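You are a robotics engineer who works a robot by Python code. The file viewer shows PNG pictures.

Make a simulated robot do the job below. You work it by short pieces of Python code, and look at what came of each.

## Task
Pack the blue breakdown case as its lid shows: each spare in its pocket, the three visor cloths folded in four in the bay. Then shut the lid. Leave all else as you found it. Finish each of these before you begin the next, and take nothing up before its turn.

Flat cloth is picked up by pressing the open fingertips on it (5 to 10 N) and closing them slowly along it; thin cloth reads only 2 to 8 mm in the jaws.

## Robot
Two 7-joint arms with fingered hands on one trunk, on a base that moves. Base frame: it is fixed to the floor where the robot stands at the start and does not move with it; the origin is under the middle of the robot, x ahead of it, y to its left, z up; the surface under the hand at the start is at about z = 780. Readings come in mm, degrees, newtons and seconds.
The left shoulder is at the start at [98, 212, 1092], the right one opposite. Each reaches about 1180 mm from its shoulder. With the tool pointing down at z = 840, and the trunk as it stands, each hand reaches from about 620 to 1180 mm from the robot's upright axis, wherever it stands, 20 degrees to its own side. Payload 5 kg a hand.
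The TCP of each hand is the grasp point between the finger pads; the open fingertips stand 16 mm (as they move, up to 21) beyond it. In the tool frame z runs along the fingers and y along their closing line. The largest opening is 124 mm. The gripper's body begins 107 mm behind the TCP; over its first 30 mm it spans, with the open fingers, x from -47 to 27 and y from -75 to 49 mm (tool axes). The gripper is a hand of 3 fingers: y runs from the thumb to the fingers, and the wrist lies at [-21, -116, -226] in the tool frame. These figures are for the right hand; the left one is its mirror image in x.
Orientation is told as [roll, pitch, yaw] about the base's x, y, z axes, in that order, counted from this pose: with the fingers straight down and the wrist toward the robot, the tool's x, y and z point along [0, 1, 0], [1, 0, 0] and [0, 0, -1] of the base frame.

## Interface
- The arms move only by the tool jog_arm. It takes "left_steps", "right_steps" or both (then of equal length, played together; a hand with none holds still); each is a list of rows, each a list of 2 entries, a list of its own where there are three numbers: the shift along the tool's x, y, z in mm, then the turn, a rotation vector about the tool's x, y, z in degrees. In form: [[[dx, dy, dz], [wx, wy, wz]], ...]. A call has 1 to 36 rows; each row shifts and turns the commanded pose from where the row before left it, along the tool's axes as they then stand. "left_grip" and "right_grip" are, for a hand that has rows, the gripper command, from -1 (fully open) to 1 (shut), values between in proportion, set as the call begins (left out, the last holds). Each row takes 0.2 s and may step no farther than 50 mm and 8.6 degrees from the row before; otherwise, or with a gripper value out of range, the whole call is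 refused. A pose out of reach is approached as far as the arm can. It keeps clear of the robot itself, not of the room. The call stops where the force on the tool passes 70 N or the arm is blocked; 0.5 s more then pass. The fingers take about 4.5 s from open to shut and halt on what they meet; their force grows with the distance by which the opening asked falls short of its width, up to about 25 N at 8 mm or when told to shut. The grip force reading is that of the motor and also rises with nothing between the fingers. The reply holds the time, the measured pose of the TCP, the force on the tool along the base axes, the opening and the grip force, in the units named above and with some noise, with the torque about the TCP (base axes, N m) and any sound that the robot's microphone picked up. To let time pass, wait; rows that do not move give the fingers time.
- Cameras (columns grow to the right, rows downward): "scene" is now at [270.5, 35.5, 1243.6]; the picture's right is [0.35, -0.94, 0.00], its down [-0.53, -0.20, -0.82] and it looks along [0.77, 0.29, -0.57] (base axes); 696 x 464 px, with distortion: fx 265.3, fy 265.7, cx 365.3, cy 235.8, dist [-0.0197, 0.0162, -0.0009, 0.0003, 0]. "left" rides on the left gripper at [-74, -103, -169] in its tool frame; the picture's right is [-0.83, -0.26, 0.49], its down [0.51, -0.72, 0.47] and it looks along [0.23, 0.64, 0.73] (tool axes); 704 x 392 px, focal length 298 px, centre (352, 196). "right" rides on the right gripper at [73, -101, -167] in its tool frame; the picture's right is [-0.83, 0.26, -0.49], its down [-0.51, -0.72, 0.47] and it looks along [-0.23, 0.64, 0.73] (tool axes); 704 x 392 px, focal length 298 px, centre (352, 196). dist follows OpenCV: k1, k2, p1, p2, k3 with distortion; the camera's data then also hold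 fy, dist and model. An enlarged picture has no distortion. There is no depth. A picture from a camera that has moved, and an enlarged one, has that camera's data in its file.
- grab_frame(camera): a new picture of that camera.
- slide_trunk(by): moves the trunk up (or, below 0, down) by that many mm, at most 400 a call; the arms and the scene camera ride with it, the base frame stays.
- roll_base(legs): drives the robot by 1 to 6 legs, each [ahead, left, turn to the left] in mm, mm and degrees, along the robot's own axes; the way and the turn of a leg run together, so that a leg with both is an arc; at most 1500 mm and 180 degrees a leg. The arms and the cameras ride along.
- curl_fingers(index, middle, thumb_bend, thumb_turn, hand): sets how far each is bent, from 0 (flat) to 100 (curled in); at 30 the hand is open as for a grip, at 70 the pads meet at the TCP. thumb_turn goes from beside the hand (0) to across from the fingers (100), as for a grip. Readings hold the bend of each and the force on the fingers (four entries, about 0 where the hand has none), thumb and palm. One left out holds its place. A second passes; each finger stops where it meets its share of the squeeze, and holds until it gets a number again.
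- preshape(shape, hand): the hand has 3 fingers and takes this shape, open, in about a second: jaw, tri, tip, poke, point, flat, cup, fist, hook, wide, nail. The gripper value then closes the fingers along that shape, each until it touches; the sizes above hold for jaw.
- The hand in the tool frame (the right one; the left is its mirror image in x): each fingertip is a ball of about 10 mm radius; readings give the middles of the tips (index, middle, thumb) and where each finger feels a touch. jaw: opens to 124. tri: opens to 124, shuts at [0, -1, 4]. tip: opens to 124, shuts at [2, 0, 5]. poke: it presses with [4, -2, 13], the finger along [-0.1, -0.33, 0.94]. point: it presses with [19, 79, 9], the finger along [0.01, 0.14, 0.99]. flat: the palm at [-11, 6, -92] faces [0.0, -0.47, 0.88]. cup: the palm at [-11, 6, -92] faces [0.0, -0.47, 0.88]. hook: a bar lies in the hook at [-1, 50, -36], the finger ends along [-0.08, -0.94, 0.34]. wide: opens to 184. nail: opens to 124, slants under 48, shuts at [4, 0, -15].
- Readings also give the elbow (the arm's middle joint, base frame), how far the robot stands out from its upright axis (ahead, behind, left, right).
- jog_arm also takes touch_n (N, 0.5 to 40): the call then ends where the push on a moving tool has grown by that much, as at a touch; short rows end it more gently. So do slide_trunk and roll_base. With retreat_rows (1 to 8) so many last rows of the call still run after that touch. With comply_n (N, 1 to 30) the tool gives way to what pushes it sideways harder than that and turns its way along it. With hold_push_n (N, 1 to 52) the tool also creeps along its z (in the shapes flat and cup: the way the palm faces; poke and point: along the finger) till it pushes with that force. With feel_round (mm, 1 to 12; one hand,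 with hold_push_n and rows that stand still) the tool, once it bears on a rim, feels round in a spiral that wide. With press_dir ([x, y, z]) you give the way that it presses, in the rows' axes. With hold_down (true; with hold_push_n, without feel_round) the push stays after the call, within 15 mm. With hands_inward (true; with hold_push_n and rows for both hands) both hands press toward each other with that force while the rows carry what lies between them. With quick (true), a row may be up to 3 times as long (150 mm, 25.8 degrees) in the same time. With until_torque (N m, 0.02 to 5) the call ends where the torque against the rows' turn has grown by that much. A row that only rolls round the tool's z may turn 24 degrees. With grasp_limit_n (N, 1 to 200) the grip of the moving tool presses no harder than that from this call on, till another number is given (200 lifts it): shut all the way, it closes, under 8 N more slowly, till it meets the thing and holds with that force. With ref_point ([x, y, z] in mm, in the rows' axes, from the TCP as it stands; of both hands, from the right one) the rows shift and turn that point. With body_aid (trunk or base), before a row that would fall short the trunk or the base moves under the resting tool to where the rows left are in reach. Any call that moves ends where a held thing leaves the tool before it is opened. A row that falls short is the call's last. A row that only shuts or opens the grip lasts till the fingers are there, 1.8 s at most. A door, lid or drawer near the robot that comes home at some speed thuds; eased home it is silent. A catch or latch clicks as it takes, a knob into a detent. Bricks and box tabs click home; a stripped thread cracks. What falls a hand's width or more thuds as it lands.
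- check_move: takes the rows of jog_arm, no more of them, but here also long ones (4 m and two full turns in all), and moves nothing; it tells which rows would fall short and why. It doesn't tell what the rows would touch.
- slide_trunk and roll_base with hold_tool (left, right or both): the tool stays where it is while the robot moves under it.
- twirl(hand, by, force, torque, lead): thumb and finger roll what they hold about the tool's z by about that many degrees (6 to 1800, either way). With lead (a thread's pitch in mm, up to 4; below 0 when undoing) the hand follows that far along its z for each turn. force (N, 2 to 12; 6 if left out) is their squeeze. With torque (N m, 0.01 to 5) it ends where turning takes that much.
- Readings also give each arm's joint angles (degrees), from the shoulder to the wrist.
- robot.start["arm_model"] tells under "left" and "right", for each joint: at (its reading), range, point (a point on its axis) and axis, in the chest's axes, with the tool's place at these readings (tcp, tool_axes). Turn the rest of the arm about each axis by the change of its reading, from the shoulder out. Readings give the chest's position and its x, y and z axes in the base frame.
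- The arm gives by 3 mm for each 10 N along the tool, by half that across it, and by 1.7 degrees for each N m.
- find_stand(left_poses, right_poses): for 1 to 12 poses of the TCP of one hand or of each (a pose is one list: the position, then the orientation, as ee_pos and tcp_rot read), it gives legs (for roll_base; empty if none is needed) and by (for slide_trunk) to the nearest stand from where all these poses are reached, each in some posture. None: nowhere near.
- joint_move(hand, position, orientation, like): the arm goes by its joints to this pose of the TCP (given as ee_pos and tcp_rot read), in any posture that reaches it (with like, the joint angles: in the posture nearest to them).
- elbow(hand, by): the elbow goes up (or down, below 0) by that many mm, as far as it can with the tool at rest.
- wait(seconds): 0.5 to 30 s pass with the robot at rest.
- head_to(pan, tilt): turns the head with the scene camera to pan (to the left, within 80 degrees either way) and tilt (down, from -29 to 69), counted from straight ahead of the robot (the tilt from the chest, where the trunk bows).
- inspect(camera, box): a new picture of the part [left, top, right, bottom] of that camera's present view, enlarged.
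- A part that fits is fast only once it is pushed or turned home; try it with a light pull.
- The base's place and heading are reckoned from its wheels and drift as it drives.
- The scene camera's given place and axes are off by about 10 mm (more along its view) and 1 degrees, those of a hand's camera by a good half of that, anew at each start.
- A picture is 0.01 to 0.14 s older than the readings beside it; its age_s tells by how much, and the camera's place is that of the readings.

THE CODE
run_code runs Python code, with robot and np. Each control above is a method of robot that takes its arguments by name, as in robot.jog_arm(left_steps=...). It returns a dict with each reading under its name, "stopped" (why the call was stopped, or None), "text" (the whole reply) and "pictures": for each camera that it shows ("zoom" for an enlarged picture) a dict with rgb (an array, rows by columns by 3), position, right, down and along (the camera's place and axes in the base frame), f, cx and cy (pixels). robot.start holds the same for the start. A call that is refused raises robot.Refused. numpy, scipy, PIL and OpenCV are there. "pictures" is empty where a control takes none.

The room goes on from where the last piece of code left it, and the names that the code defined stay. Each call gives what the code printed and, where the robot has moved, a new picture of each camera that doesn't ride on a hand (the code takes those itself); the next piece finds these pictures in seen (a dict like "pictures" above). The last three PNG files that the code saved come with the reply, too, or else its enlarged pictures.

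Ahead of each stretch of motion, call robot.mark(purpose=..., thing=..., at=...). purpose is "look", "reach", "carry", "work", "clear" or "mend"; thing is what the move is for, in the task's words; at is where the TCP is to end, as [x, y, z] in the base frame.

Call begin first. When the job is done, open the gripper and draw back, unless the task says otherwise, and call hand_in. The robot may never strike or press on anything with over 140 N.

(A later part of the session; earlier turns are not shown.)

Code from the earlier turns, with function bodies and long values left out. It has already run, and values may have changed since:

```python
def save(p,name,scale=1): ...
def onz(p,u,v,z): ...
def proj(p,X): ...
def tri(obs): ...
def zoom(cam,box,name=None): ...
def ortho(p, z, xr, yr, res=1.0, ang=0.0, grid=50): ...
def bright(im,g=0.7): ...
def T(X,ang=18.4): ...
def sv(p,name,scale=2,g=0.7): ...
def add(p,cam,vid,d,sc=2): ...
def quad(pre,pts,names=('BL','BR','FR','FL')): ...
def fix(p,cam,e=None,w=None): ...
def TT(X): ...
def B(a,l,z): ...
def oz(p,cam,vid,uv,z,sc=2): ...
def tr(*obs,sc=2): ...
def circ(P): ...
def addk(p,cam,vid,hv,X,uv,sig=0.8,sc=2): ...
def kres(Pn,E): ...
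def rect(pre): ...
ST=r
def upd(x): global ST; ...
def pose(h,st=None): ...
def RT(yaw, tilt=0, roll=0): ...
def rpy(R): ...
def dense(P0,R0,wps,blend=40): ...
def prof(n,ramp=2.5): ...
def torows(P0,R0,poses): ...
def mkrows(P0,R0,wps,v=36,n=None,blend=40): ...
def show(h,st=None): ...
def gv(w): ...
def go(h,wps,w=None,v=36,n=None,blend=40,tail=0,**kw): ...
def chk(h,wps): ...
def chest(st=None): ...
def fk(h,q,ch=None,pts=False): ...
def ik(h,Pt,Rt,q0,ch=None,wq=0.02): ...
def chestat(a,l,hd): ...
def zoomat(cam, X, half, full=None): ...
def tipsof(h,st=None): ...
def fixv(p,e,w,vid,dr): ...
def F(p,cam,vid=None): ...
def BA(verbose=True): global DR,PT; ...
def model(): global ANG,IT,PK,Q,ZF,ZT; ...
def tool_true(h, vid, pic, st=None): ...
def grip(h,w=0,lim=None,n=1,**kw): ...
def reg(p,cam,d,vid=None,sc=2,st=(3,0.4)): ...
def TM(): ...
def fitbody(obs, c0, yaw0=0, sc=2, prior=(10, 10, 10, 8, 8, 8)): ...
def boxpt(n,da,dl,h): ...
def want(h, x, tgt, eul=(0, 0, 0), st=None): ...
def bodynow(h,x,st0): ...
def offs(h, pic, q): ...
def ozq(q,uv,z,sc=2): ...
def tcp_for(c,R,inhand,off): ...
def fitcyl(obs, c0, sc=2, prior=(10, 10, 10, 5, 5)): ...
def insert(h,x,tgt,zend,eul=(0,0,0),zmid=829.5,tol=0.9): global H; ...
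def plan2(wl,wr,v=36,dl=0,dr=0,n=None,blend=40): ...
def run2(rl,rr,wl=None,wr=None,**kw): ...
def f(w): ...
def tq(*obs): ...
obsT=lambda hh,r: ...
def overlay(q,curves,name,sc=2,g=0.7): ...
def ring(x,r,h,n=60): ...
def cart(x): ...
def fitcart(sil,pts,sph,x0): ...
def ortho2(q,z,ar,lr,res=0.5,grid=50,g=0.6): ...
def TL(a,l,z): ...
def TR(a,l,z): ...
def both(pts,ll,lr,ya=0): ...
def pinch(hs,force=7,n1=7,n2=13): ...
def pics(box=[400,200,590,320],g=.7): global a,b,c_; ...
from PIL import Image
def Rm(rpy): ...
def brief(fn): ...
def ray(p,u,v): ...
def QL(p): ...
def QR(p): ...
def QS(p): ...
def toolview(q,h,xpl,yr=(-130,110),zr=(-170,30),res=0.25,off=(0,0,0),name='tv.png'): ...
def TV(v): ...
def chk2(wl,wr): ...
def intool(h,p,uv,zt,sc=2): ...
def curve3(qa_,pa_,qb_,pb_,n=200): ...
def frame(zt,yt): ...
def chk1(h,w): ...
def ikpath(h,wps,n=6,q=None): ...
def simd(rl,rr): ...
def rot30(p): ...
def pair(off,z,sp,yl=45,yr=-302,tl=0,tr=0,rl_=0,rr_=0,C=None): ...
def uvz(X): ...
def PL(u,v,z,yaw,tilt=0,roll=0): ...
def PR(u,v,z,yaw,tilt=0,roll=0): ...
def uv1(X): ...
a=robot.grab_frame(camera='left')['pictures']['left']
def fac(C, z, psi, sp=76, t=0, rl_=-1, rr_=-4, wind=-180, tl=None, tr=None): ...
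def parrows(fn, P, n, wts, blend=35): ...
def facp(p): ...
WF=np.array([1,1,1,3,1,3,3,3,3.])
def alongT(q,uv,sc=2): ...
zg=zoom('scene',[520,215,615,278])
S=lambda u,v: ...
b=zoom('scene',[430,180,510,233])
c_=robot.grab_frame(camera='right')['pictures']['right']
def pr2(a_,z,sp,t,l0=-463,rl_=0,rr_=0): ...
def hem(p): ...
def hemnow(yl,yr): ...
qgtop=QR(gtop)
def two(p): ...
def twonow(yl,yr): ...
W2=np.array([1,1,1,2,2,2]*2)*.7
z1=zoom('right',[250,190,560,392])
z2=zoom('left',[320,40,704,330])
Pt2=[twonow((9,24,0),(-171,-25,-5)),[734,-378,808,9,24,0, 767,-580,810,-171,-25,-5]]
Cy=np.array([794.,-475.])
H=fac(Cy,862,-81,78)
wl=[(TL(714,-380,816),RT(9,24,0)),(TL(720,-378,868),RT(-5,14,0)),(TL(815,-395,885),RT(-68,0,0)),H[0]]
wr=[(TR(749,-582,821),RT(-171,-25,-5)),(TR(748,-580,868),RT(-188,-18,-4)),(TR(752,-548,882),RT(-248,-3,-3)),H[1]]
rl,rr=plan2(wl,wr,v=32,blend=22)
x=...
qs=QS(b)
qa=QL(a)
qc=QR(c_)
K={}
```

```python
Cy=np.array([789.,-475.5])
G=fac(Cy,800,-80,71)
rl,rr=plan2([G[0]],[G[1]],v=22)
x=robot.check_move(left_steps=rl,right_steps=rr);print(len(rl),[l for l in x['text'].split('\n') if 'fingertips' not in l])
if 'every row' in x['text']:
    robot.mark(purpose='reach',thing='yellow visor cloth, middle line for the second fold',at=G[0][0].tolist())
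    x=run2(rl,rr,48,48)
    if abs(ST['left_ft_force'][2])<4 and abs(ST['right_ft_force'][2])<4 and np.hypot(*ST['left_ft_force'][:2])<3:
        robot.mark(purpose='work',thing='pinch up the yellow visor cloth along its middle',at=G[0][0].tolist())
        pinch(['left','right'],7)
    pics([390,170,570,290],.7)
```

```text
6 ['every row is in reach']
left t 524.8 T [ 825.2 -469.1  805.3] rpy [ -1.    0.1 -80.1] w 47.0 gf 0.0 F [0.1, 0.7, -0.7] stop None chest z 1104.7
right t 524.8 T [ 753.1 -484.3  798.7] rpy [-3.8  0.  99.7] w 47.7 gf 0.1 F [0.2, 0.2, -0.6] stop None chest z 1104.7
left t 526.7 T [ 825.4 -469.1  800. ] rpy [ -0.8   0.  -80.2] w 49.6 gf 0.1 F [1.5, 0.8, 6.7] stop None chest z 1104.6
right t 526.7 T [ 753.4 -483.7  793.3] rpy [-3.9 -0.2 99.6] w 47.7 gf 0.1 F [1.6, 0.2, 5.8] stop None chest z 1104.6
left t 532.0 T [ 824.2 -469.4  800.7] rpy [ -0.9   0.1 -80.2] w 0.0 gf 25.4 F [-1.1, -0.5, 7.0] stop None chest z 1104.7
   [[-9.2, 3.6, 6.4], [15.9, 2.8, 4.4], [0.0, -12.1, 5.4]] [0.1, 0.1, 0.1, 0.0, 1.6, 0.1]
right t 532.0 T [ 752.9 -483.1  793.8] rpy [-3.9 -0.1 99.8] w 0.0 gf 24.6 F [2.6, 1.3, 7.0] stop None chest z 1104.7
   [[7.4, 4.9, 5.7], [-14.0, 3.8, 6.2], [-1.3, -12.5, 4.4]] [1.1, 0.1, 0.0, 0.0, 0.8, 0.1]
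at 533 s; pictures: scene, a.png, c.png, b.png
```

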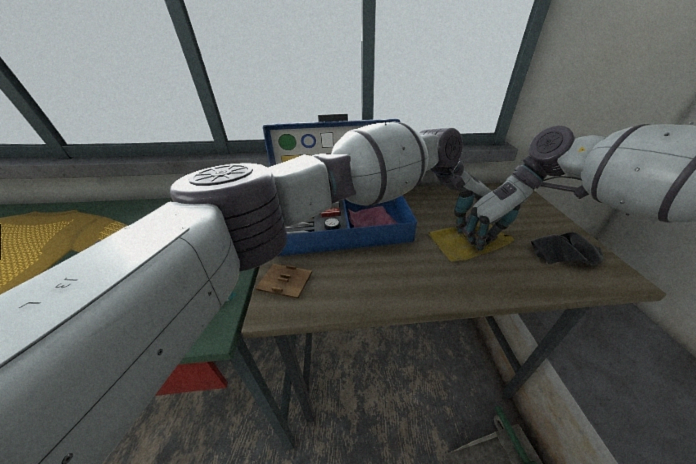

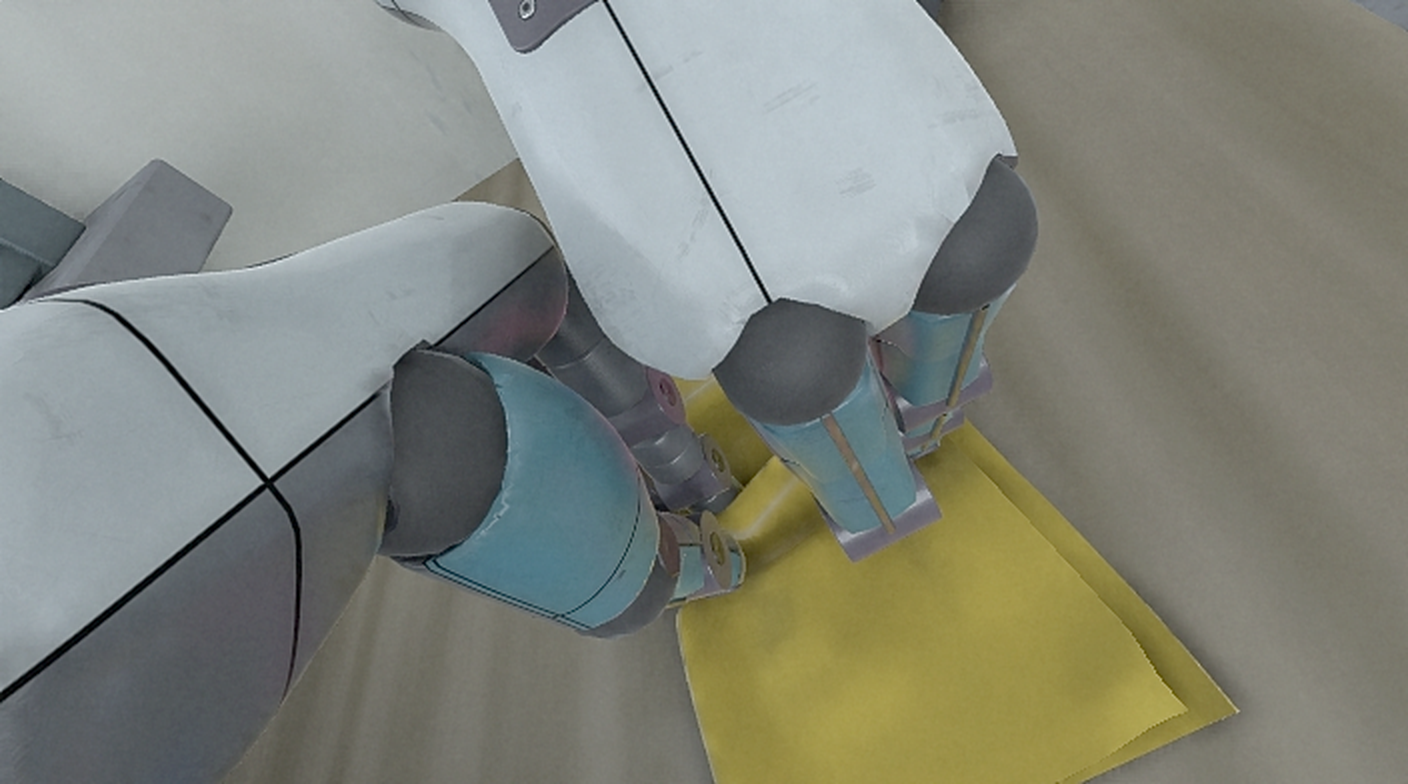

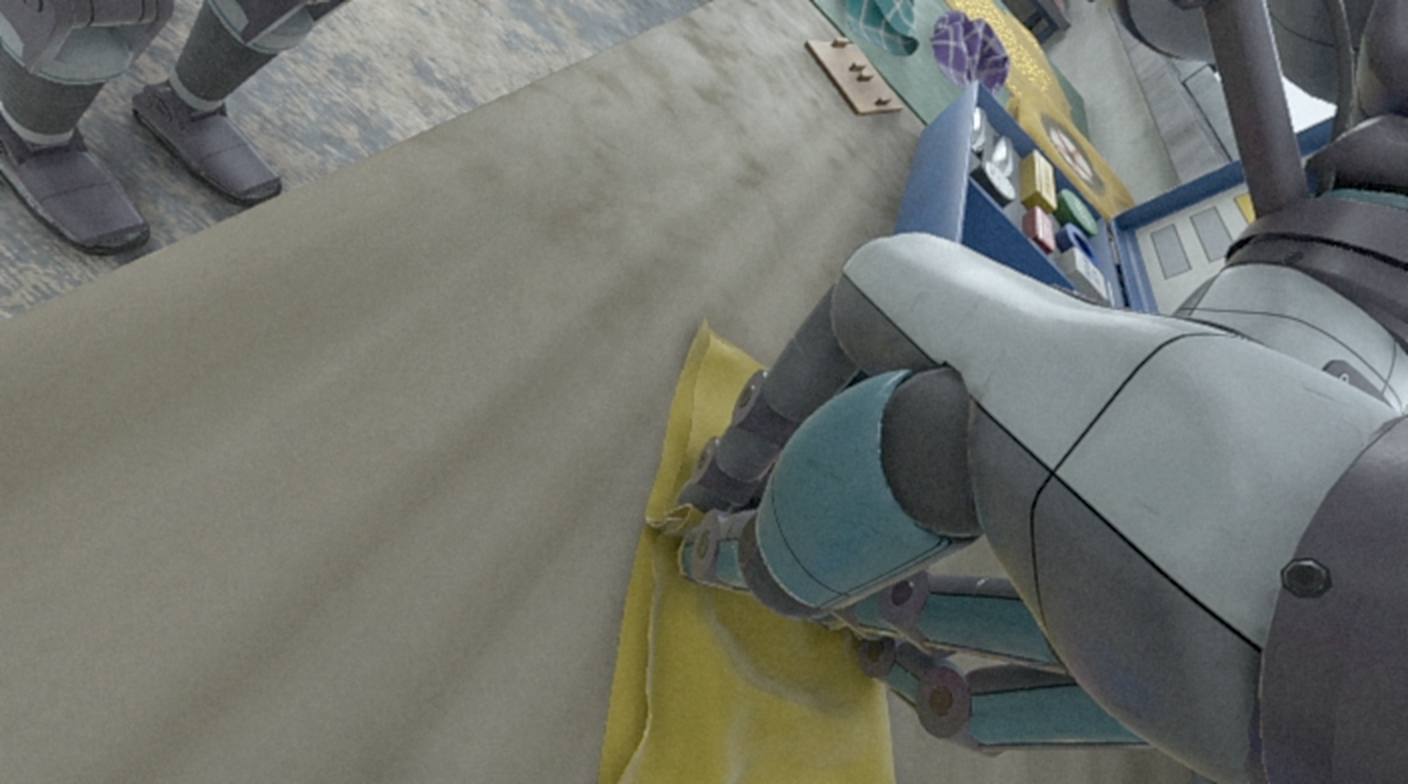

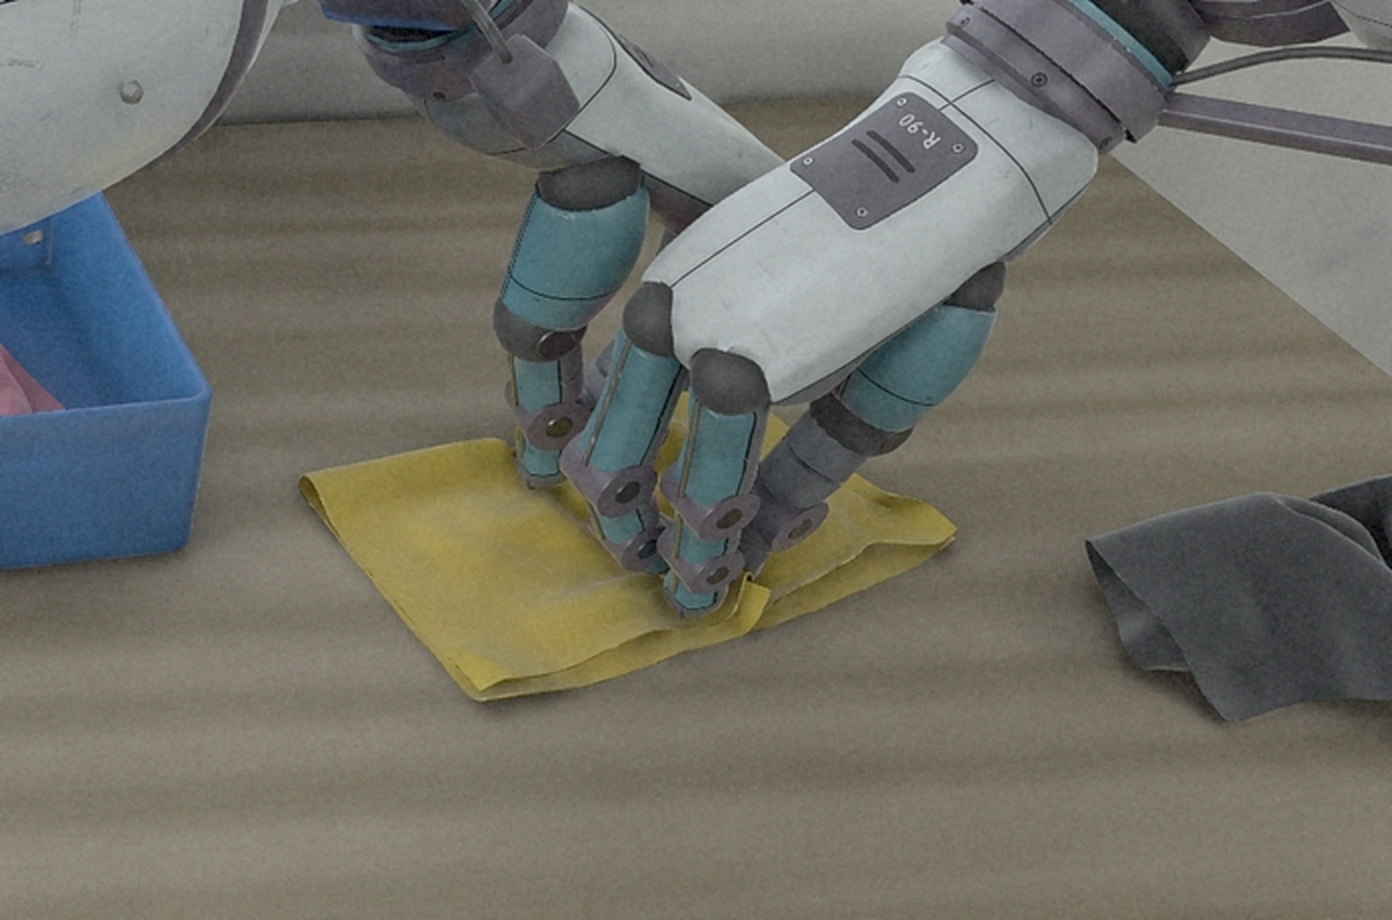

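```python
Pf=[[*Cy,795,-80,71,0,0,-1,-4],[*Cy,885,-80,71,0,0,-1,-4],[Cy[0]+15,Cy[1]+12,925,-81,71,0,0,-1,-4],[875,-385,922,-87,71,0,0,1,-5]]
rl,rr=parrows(facp,Pf,17,WF)
x=robot.check_move(left_steps=rl,right_steps=rr);print(simd(rl,rr)[::3],[l for l in x['text'].split('\n') if 'fingertips' not in l])
if 'every row' in x['text']:
    robot.mark(purpose='carry',thing='yellow visor cloth, folded in four, to the bay',at=facp(Pf[-1])[0][0].tolist())
    x=run2(rl,rr)
    pics([340,150,510,263],.7)
```

```text
[(71, 225), (71, 225), (71, 225), (71, 224), (71, 224), (71, 224)] ['every row is in reach']
left t 536.8 T [ 911.5 -383.1  921.7] rpy [  0.6  -0.1 -86.9] w 0.0 gf 25.0 F [-2.8, -1.7, -0.6] stop None chest z 1104.6
right t 536.8 T [ 839.7 -389.4  915. ] rpy [-4.7  0.  93.2] w 0.0 gf 25.3 F [3.7, 2.6, -0.7] stop None chest z 1104.6
at 537 s; pictures: scene, a.png, c.png, b.png
```

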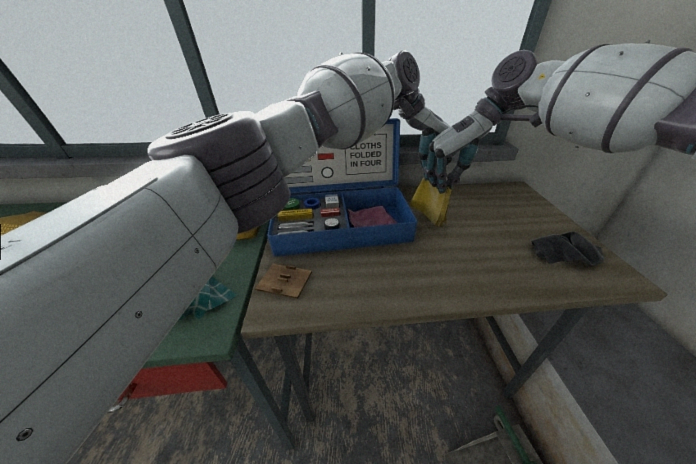

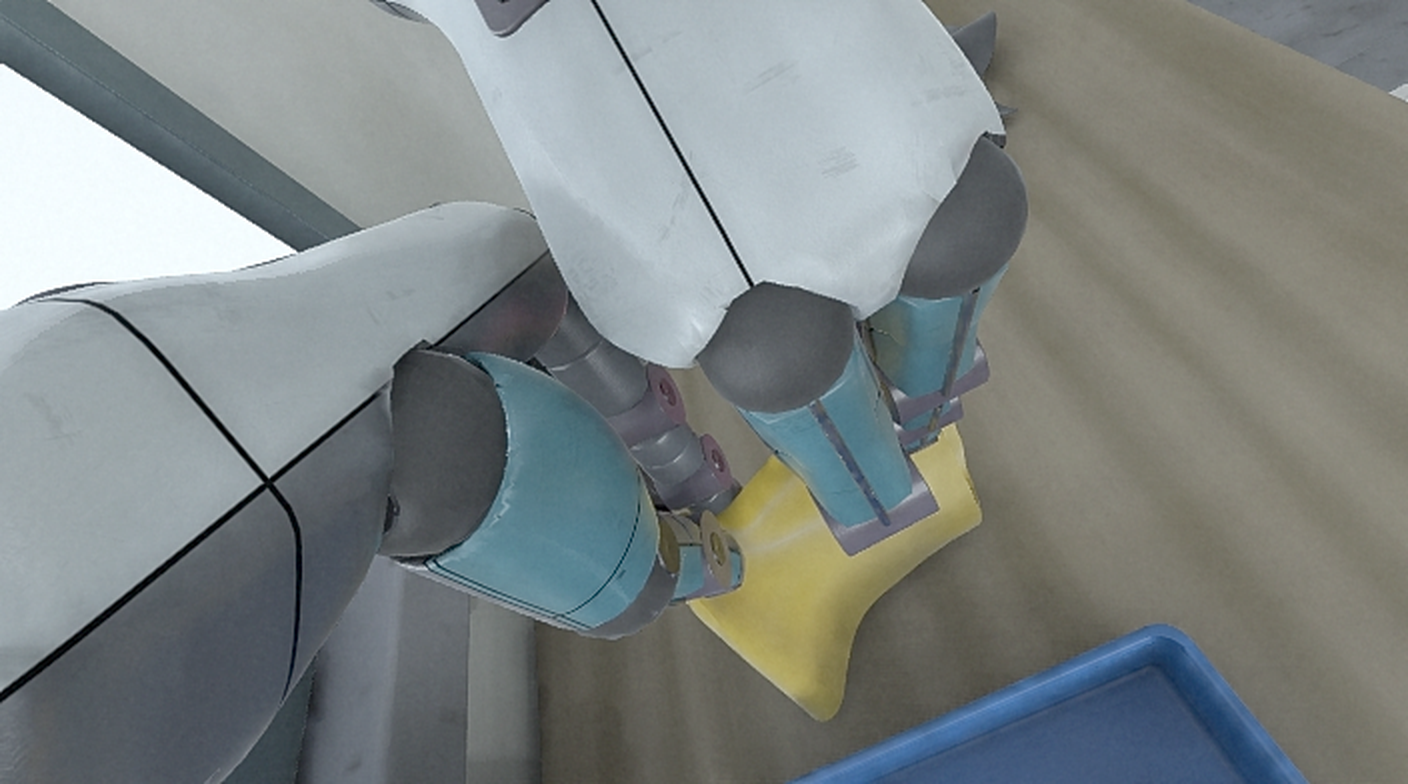

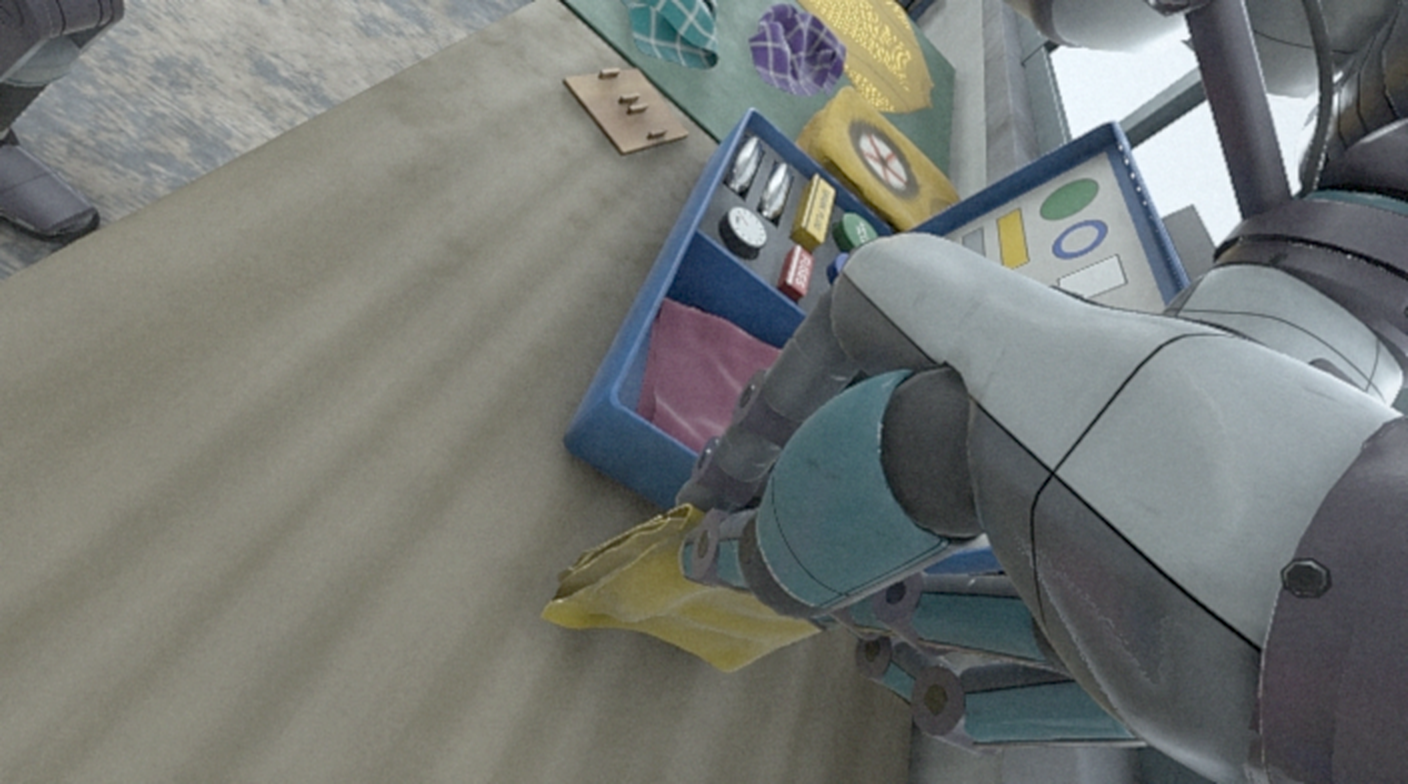

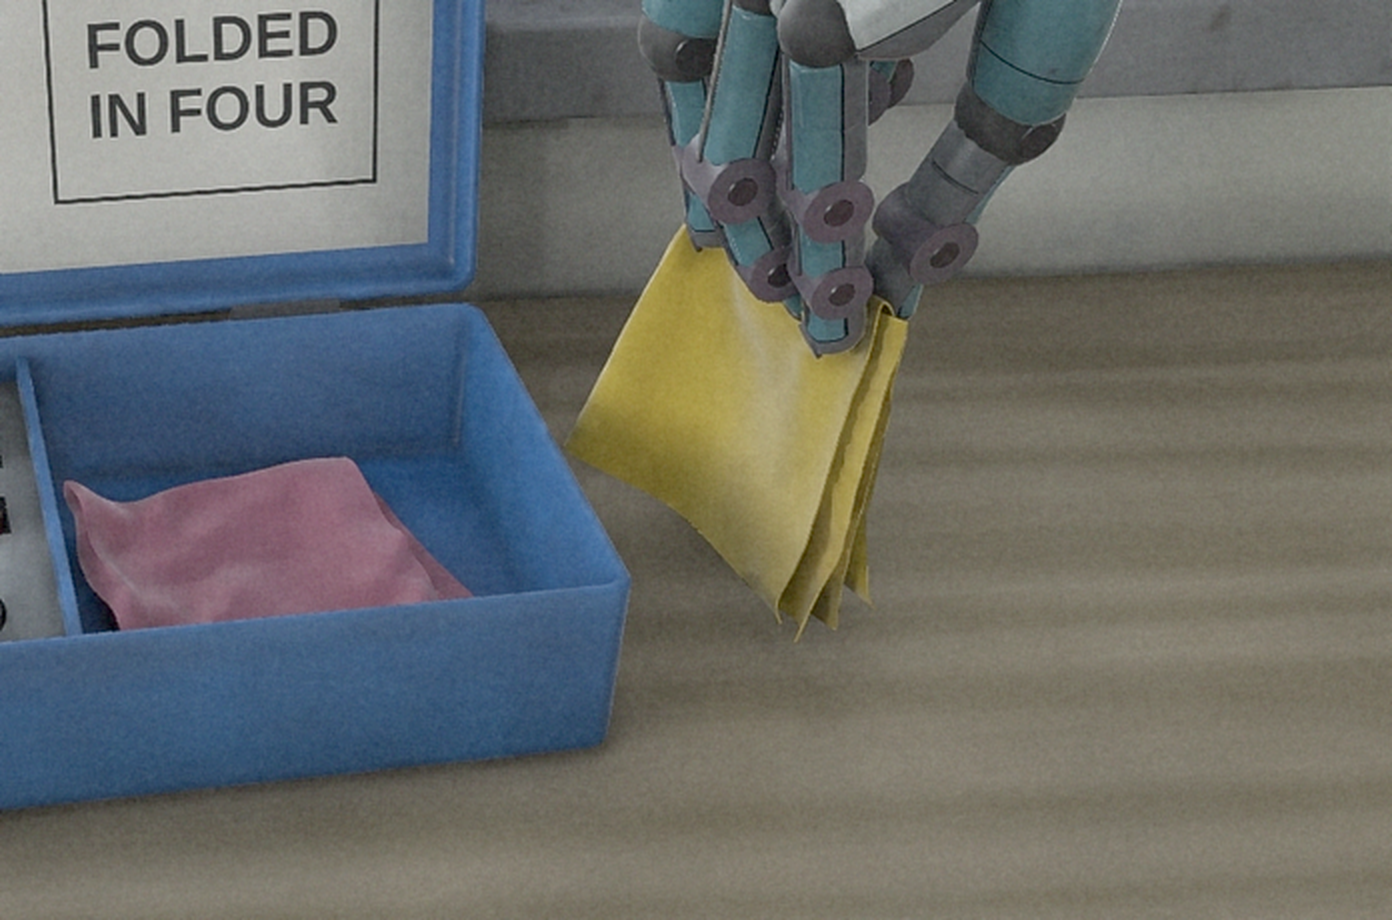

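```python
Pf=[[875,-385,916,-87,71,0,0,1,-5],[877,-345,897,-87,70.5,0,0,1,-5],[879,-298,878,-87,70.5,-2,2,1,-5],[879,-250,846,-87,70.5,-6,6,1,-5],[879,-218,827,-87,70.5,-12,12,1,-5],[878,-190,823,-87,70.5,-17,17,1,-5]]
rl,rr=parrows(facp,Pf,17,WF,25)
x=robot.check_move(left_steps=rl,right_steps=rr);print(simd(rl,rr)[::3],[l for l in x['text'].split('\n') if 'fingertips' not in l])
if 'every row' in x['text']:
    robot.mark(purpose='carry',thing='yellow visor cloth, folded in four, into the bay',at=facp(Pf[-1])[0][0].tolist())
    x=run2(rl,rr)
    pics([320,160,460,253],.6)
```

```text
[(71, 224), (71, 223), (71, 224), (71, 224), (71, 224), (71, 225)] ['every row is in reach']
left t 541.1 T [ 916.  -187.8  829.4] rpy [  1.4  16.9 -87. ] w 0.0 gf 24.8 F [-1.9, -1.6, -0.5] stop None chest z 1103.6
right t 541.1 T [ 842.1 -194.4  823.2] rpy [ -5.3 -17.1  93. ] w 0.0 gf 25.3 F [3.1, 2.4, -0.6] stop None chest z 1103.6
at 541 s; pictures: scene, a.png, c.png, b.png
```

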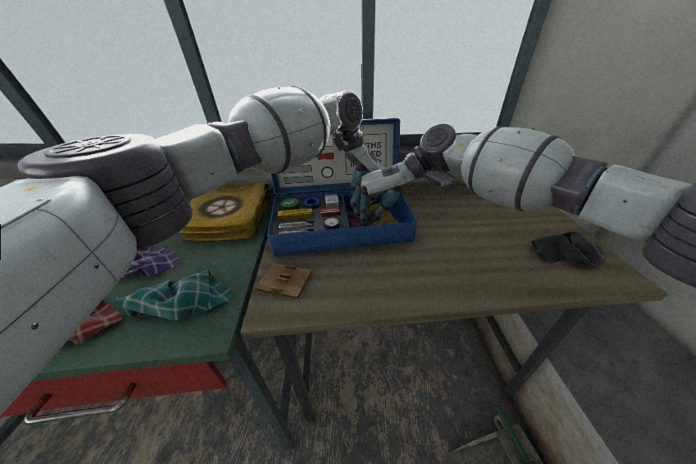

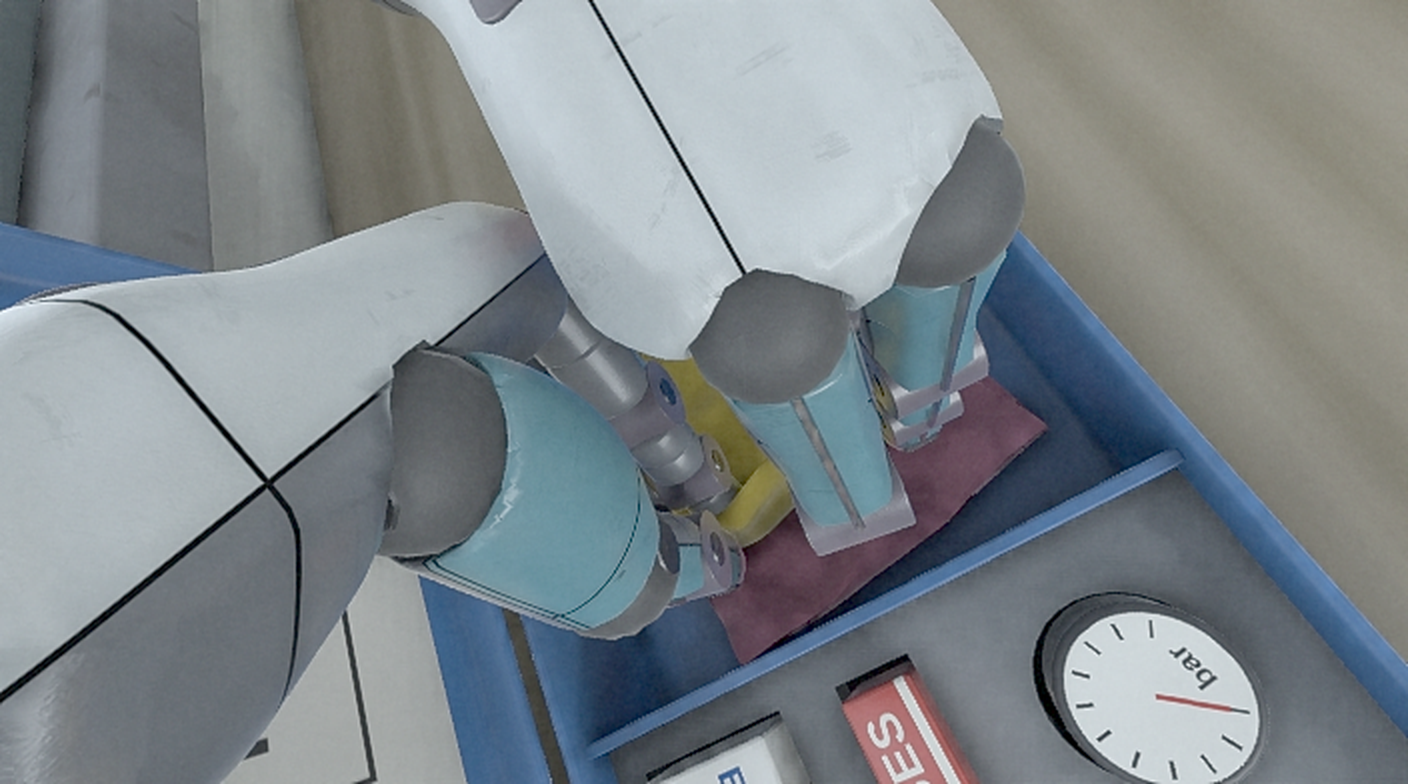

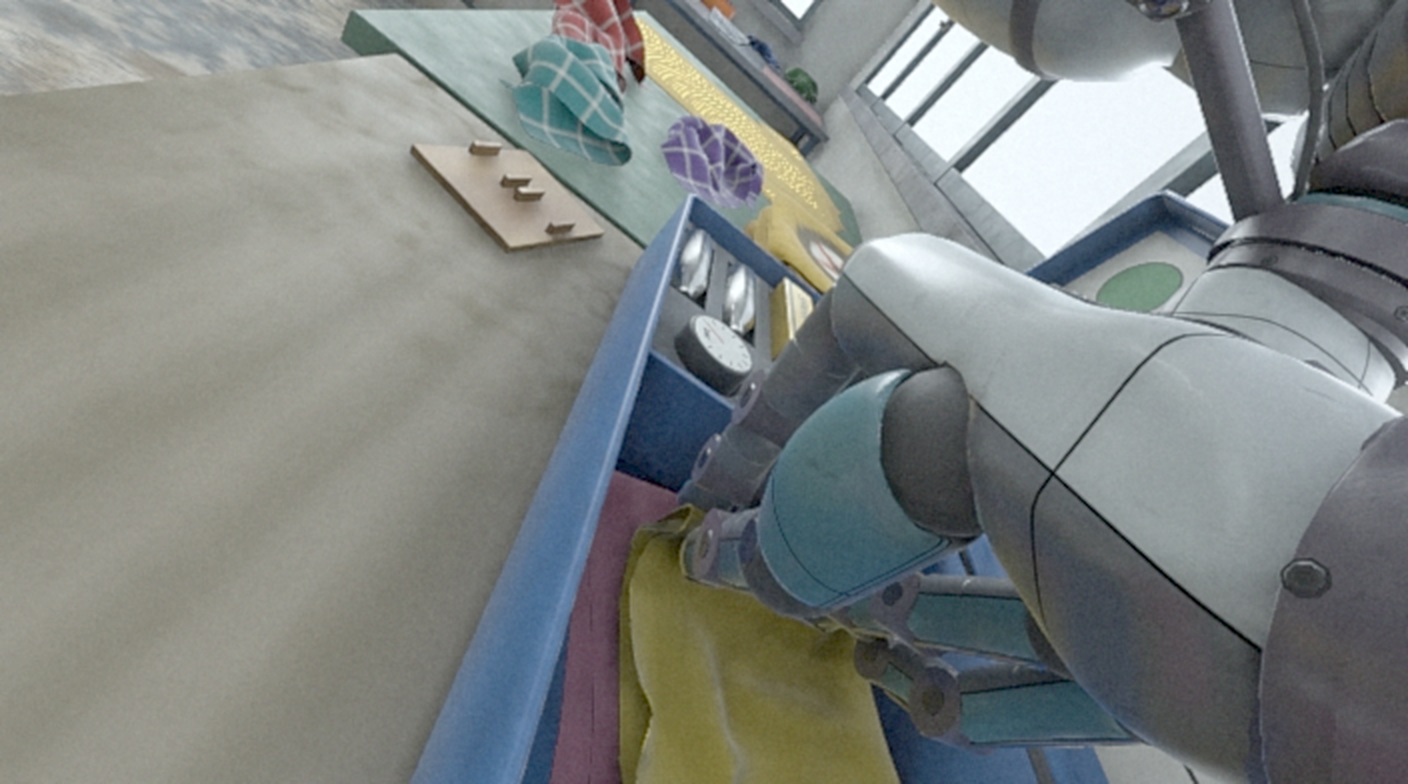

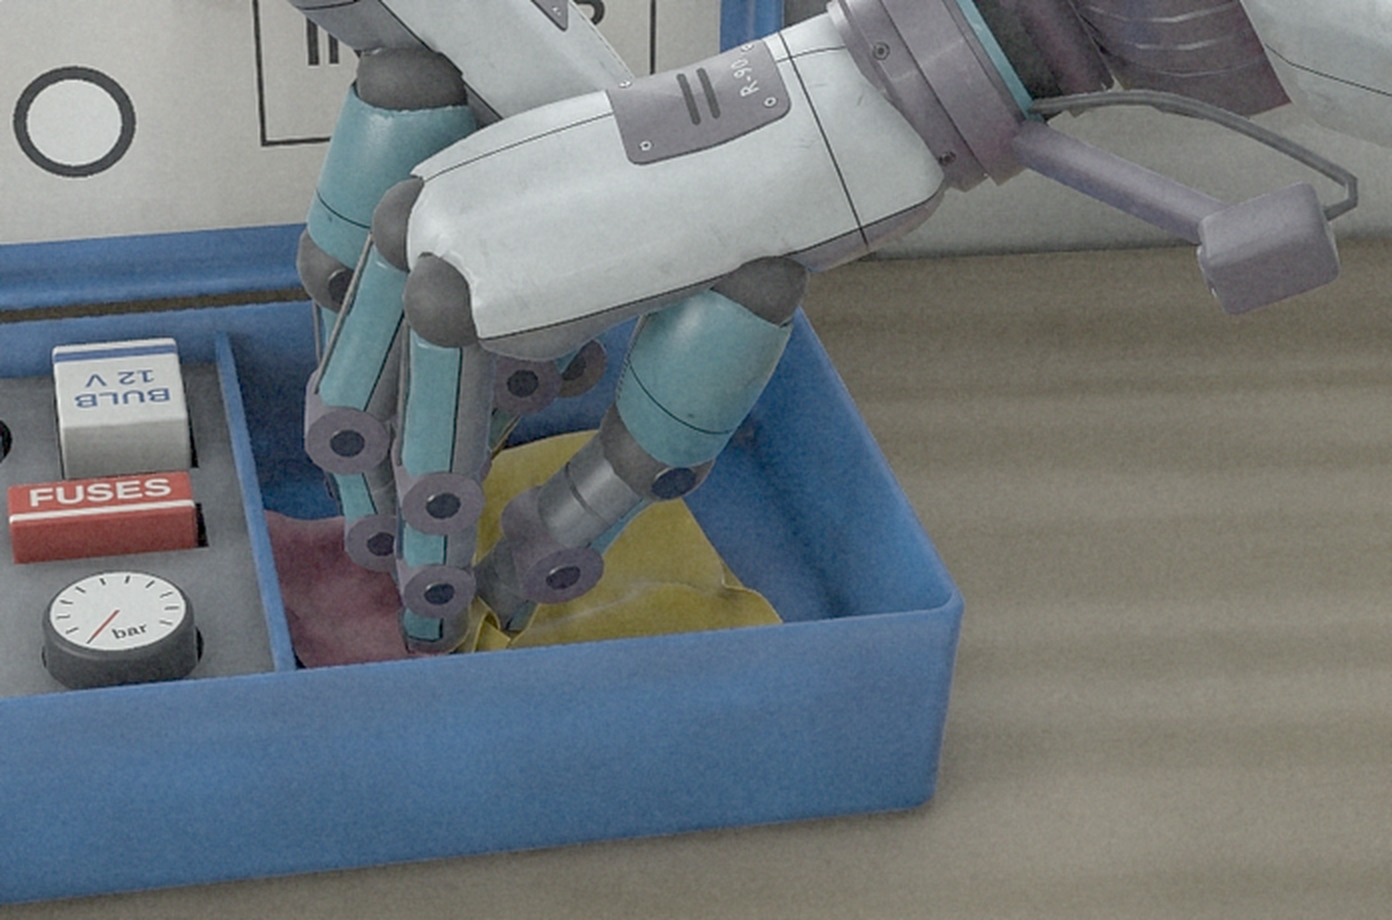

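```python
qg=QS(zg)
print('G1',tq((qg,(440,710)),(qgtop,(1097,478))),'G2',tq((qg,(1191,464)),(qgtop,(255,97))))
print('left hem');[print(r) for r in curve3(qg,[(405,660),(372,600),(335,540),(290,485),(235,428),(180,372)],qgtop,[(1097,478),(1085,525),(1070,580),(1040,622),(990,680),(940,726)])]
print('front hem');[print(r) for r in curve3(qg,[(520,695),(600,672),(680,668),(740,668)],qgtop,[(1097,478),(1050,455),(1000,432),(962,405)])]
print('G2 front hem');[print(r) for r in curve3(qg,[(1200,510),(1222,565),(1238,620),(1215,675),(1160,712),(1080,730)],qgtop,[(255,97),(330,88),(400,75),(480,60),(600,64),(700,90),(800,135),(900,180),(970,240)])]
print('G2 rear hem');[print(r) for r in curve3(qg,[(1150,457),(1105,443)],qgtop,[(255,97),(290,155),(325,210),(365,265)])]
print('G3?',tq((qg,(285,611)),(qgtop,(1072,595))))
Image.fromarray(ortho2(qgtop,790,(620,840),(-830,-570),0.25,20,.4)).save('o.png')
```

```text
G1 (array([ 674.9, -622.9,  781.3]), [2.4, 2.4]) G2 (array([ 721.2, -798.5,  780.5]), [2.7, 2.7])
left hem
([685.0, -619.0, 785.0], 0.0, [1085.0, 527.0])
([694.0, -617.0, 791.0], 0.1, [1076.0, 560.0])
([704.0, -615.0, 795.0], 0.0, [1058.0, 597.0])
([716.0, -614.0, 797.0], 0.0, [1025.0, 639.0])
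([732.0, -614.0, 797.0], 0.1, [981.0, 688.0])
([746.0, -615.0, 797.0], 1.7, [940.0, 726.0])
front hem
([675.0, -632.0, 785.0], 0.0, [1069.0, 464.0])
([679.0, -650.0, 785.0], 0.0, [1001.0, 432.0])
([679.0, -662.0, 786.0], 1.3, [962.0, 405.0])
([677.0, -664.0, 790.0], 4.8, [963.0, 405.0])
G2 front hem
([657.0, -707.0, 835.0], 0.0, [883.0, 173.0])
([708.0, -795.0, 770.0], 0.0, [336.0, 87.0])
([695.0, -788.0, 769.0], 0.0, [414.0, 72.0])
([695.0, -791.0, 756.0], 0.0, [414.0, 72.0])
([706.0, -803.0, 735.0], 0.0, [342.0, 86.0])
([649.0, -704.0, 796.0], 0.0, [905.0, 185.0])
G2 rear hem
([724.0, -789.0, 782.0], 0.0, [290.0, 155.0])
([727.0, -782.0, 783.0], 0.0, [311.0, 188.0])
G3? (array([ 700.8, -609.8,  782.3]), [0.2, 0.2])
at 541 s; pictures: o.png
```

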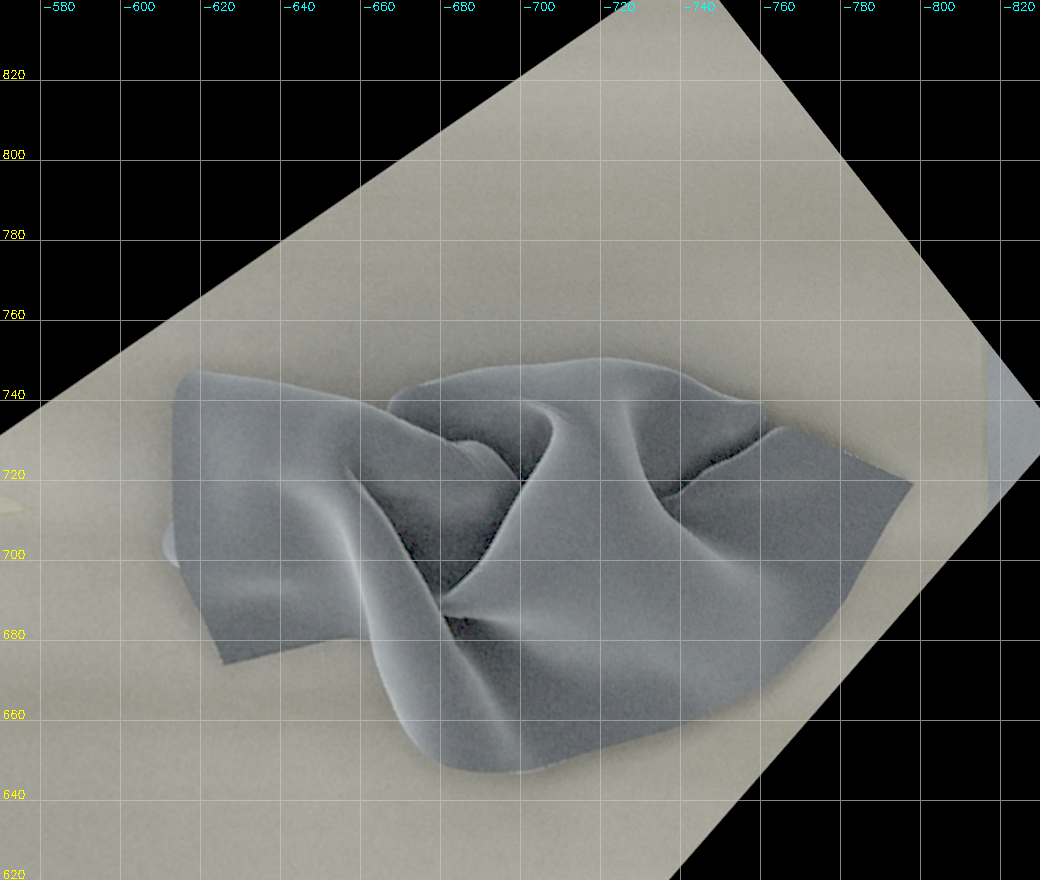

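```python
robot.mark(purpose='clear',thing='yellow visor cloth in the bay',at=facp([862,-190,935,-87,84,-10,10,1,-5])[0][0].tolist())
Pf=[[878,-190,823,-87,70.5,-17,17,1,-5],[878,-185,826,-87,71,-17,17,1,-5]]
rl,rr=parrows(facp,Pf,6,WF,28)
x=run2(rl,rr,24,24)
Pf=[[878,-185,826,-87,71,-17,17,1,-5],[878,-180,845,-87,72,-17,17,1,-5],[876,-176,868,-87,74,-17,17,1,-5],[862,-190,935,-87,84,-10,10,1,-5]]
rl,rr=parrows(facp,Pf,9,WF,15)
x=run2(rl,rr)
pics([320,160,460,253],.6)
```

```text
left t 542.6 T [ 915.4 -181.6  832. ] rpy [  0.9  16.9 -87.2] w 25.1 gf 0.0 F [0.7, 0.4, -0.4] stop None chest z 1103.6
right t 542.6 T [ 841.3 -189.6  824.6] rpy [ -5.2 -17.   93. ] w 24.6 gf 0.1 F [0.2, 0.4, -0.9] stop None chest z 1103.6
left t 544.7 T [ 906.1 -187.5  940.9] rpy [  1.2  10.3 -86.9] w 25.1 gf 0.1 F [0.6, 0.8, -0.5] stop None chest z 1103.4
right t 544.7 T [ 820.1 -193.9  935.2] rpy [ -4.6 -10.1  93.1] w 24.6 gf 0.0 F [0.3, 0.4, -0.9] stop None chest z 1103.4
at 545 s; pictures: scene, a.png, c.png, b.png
```

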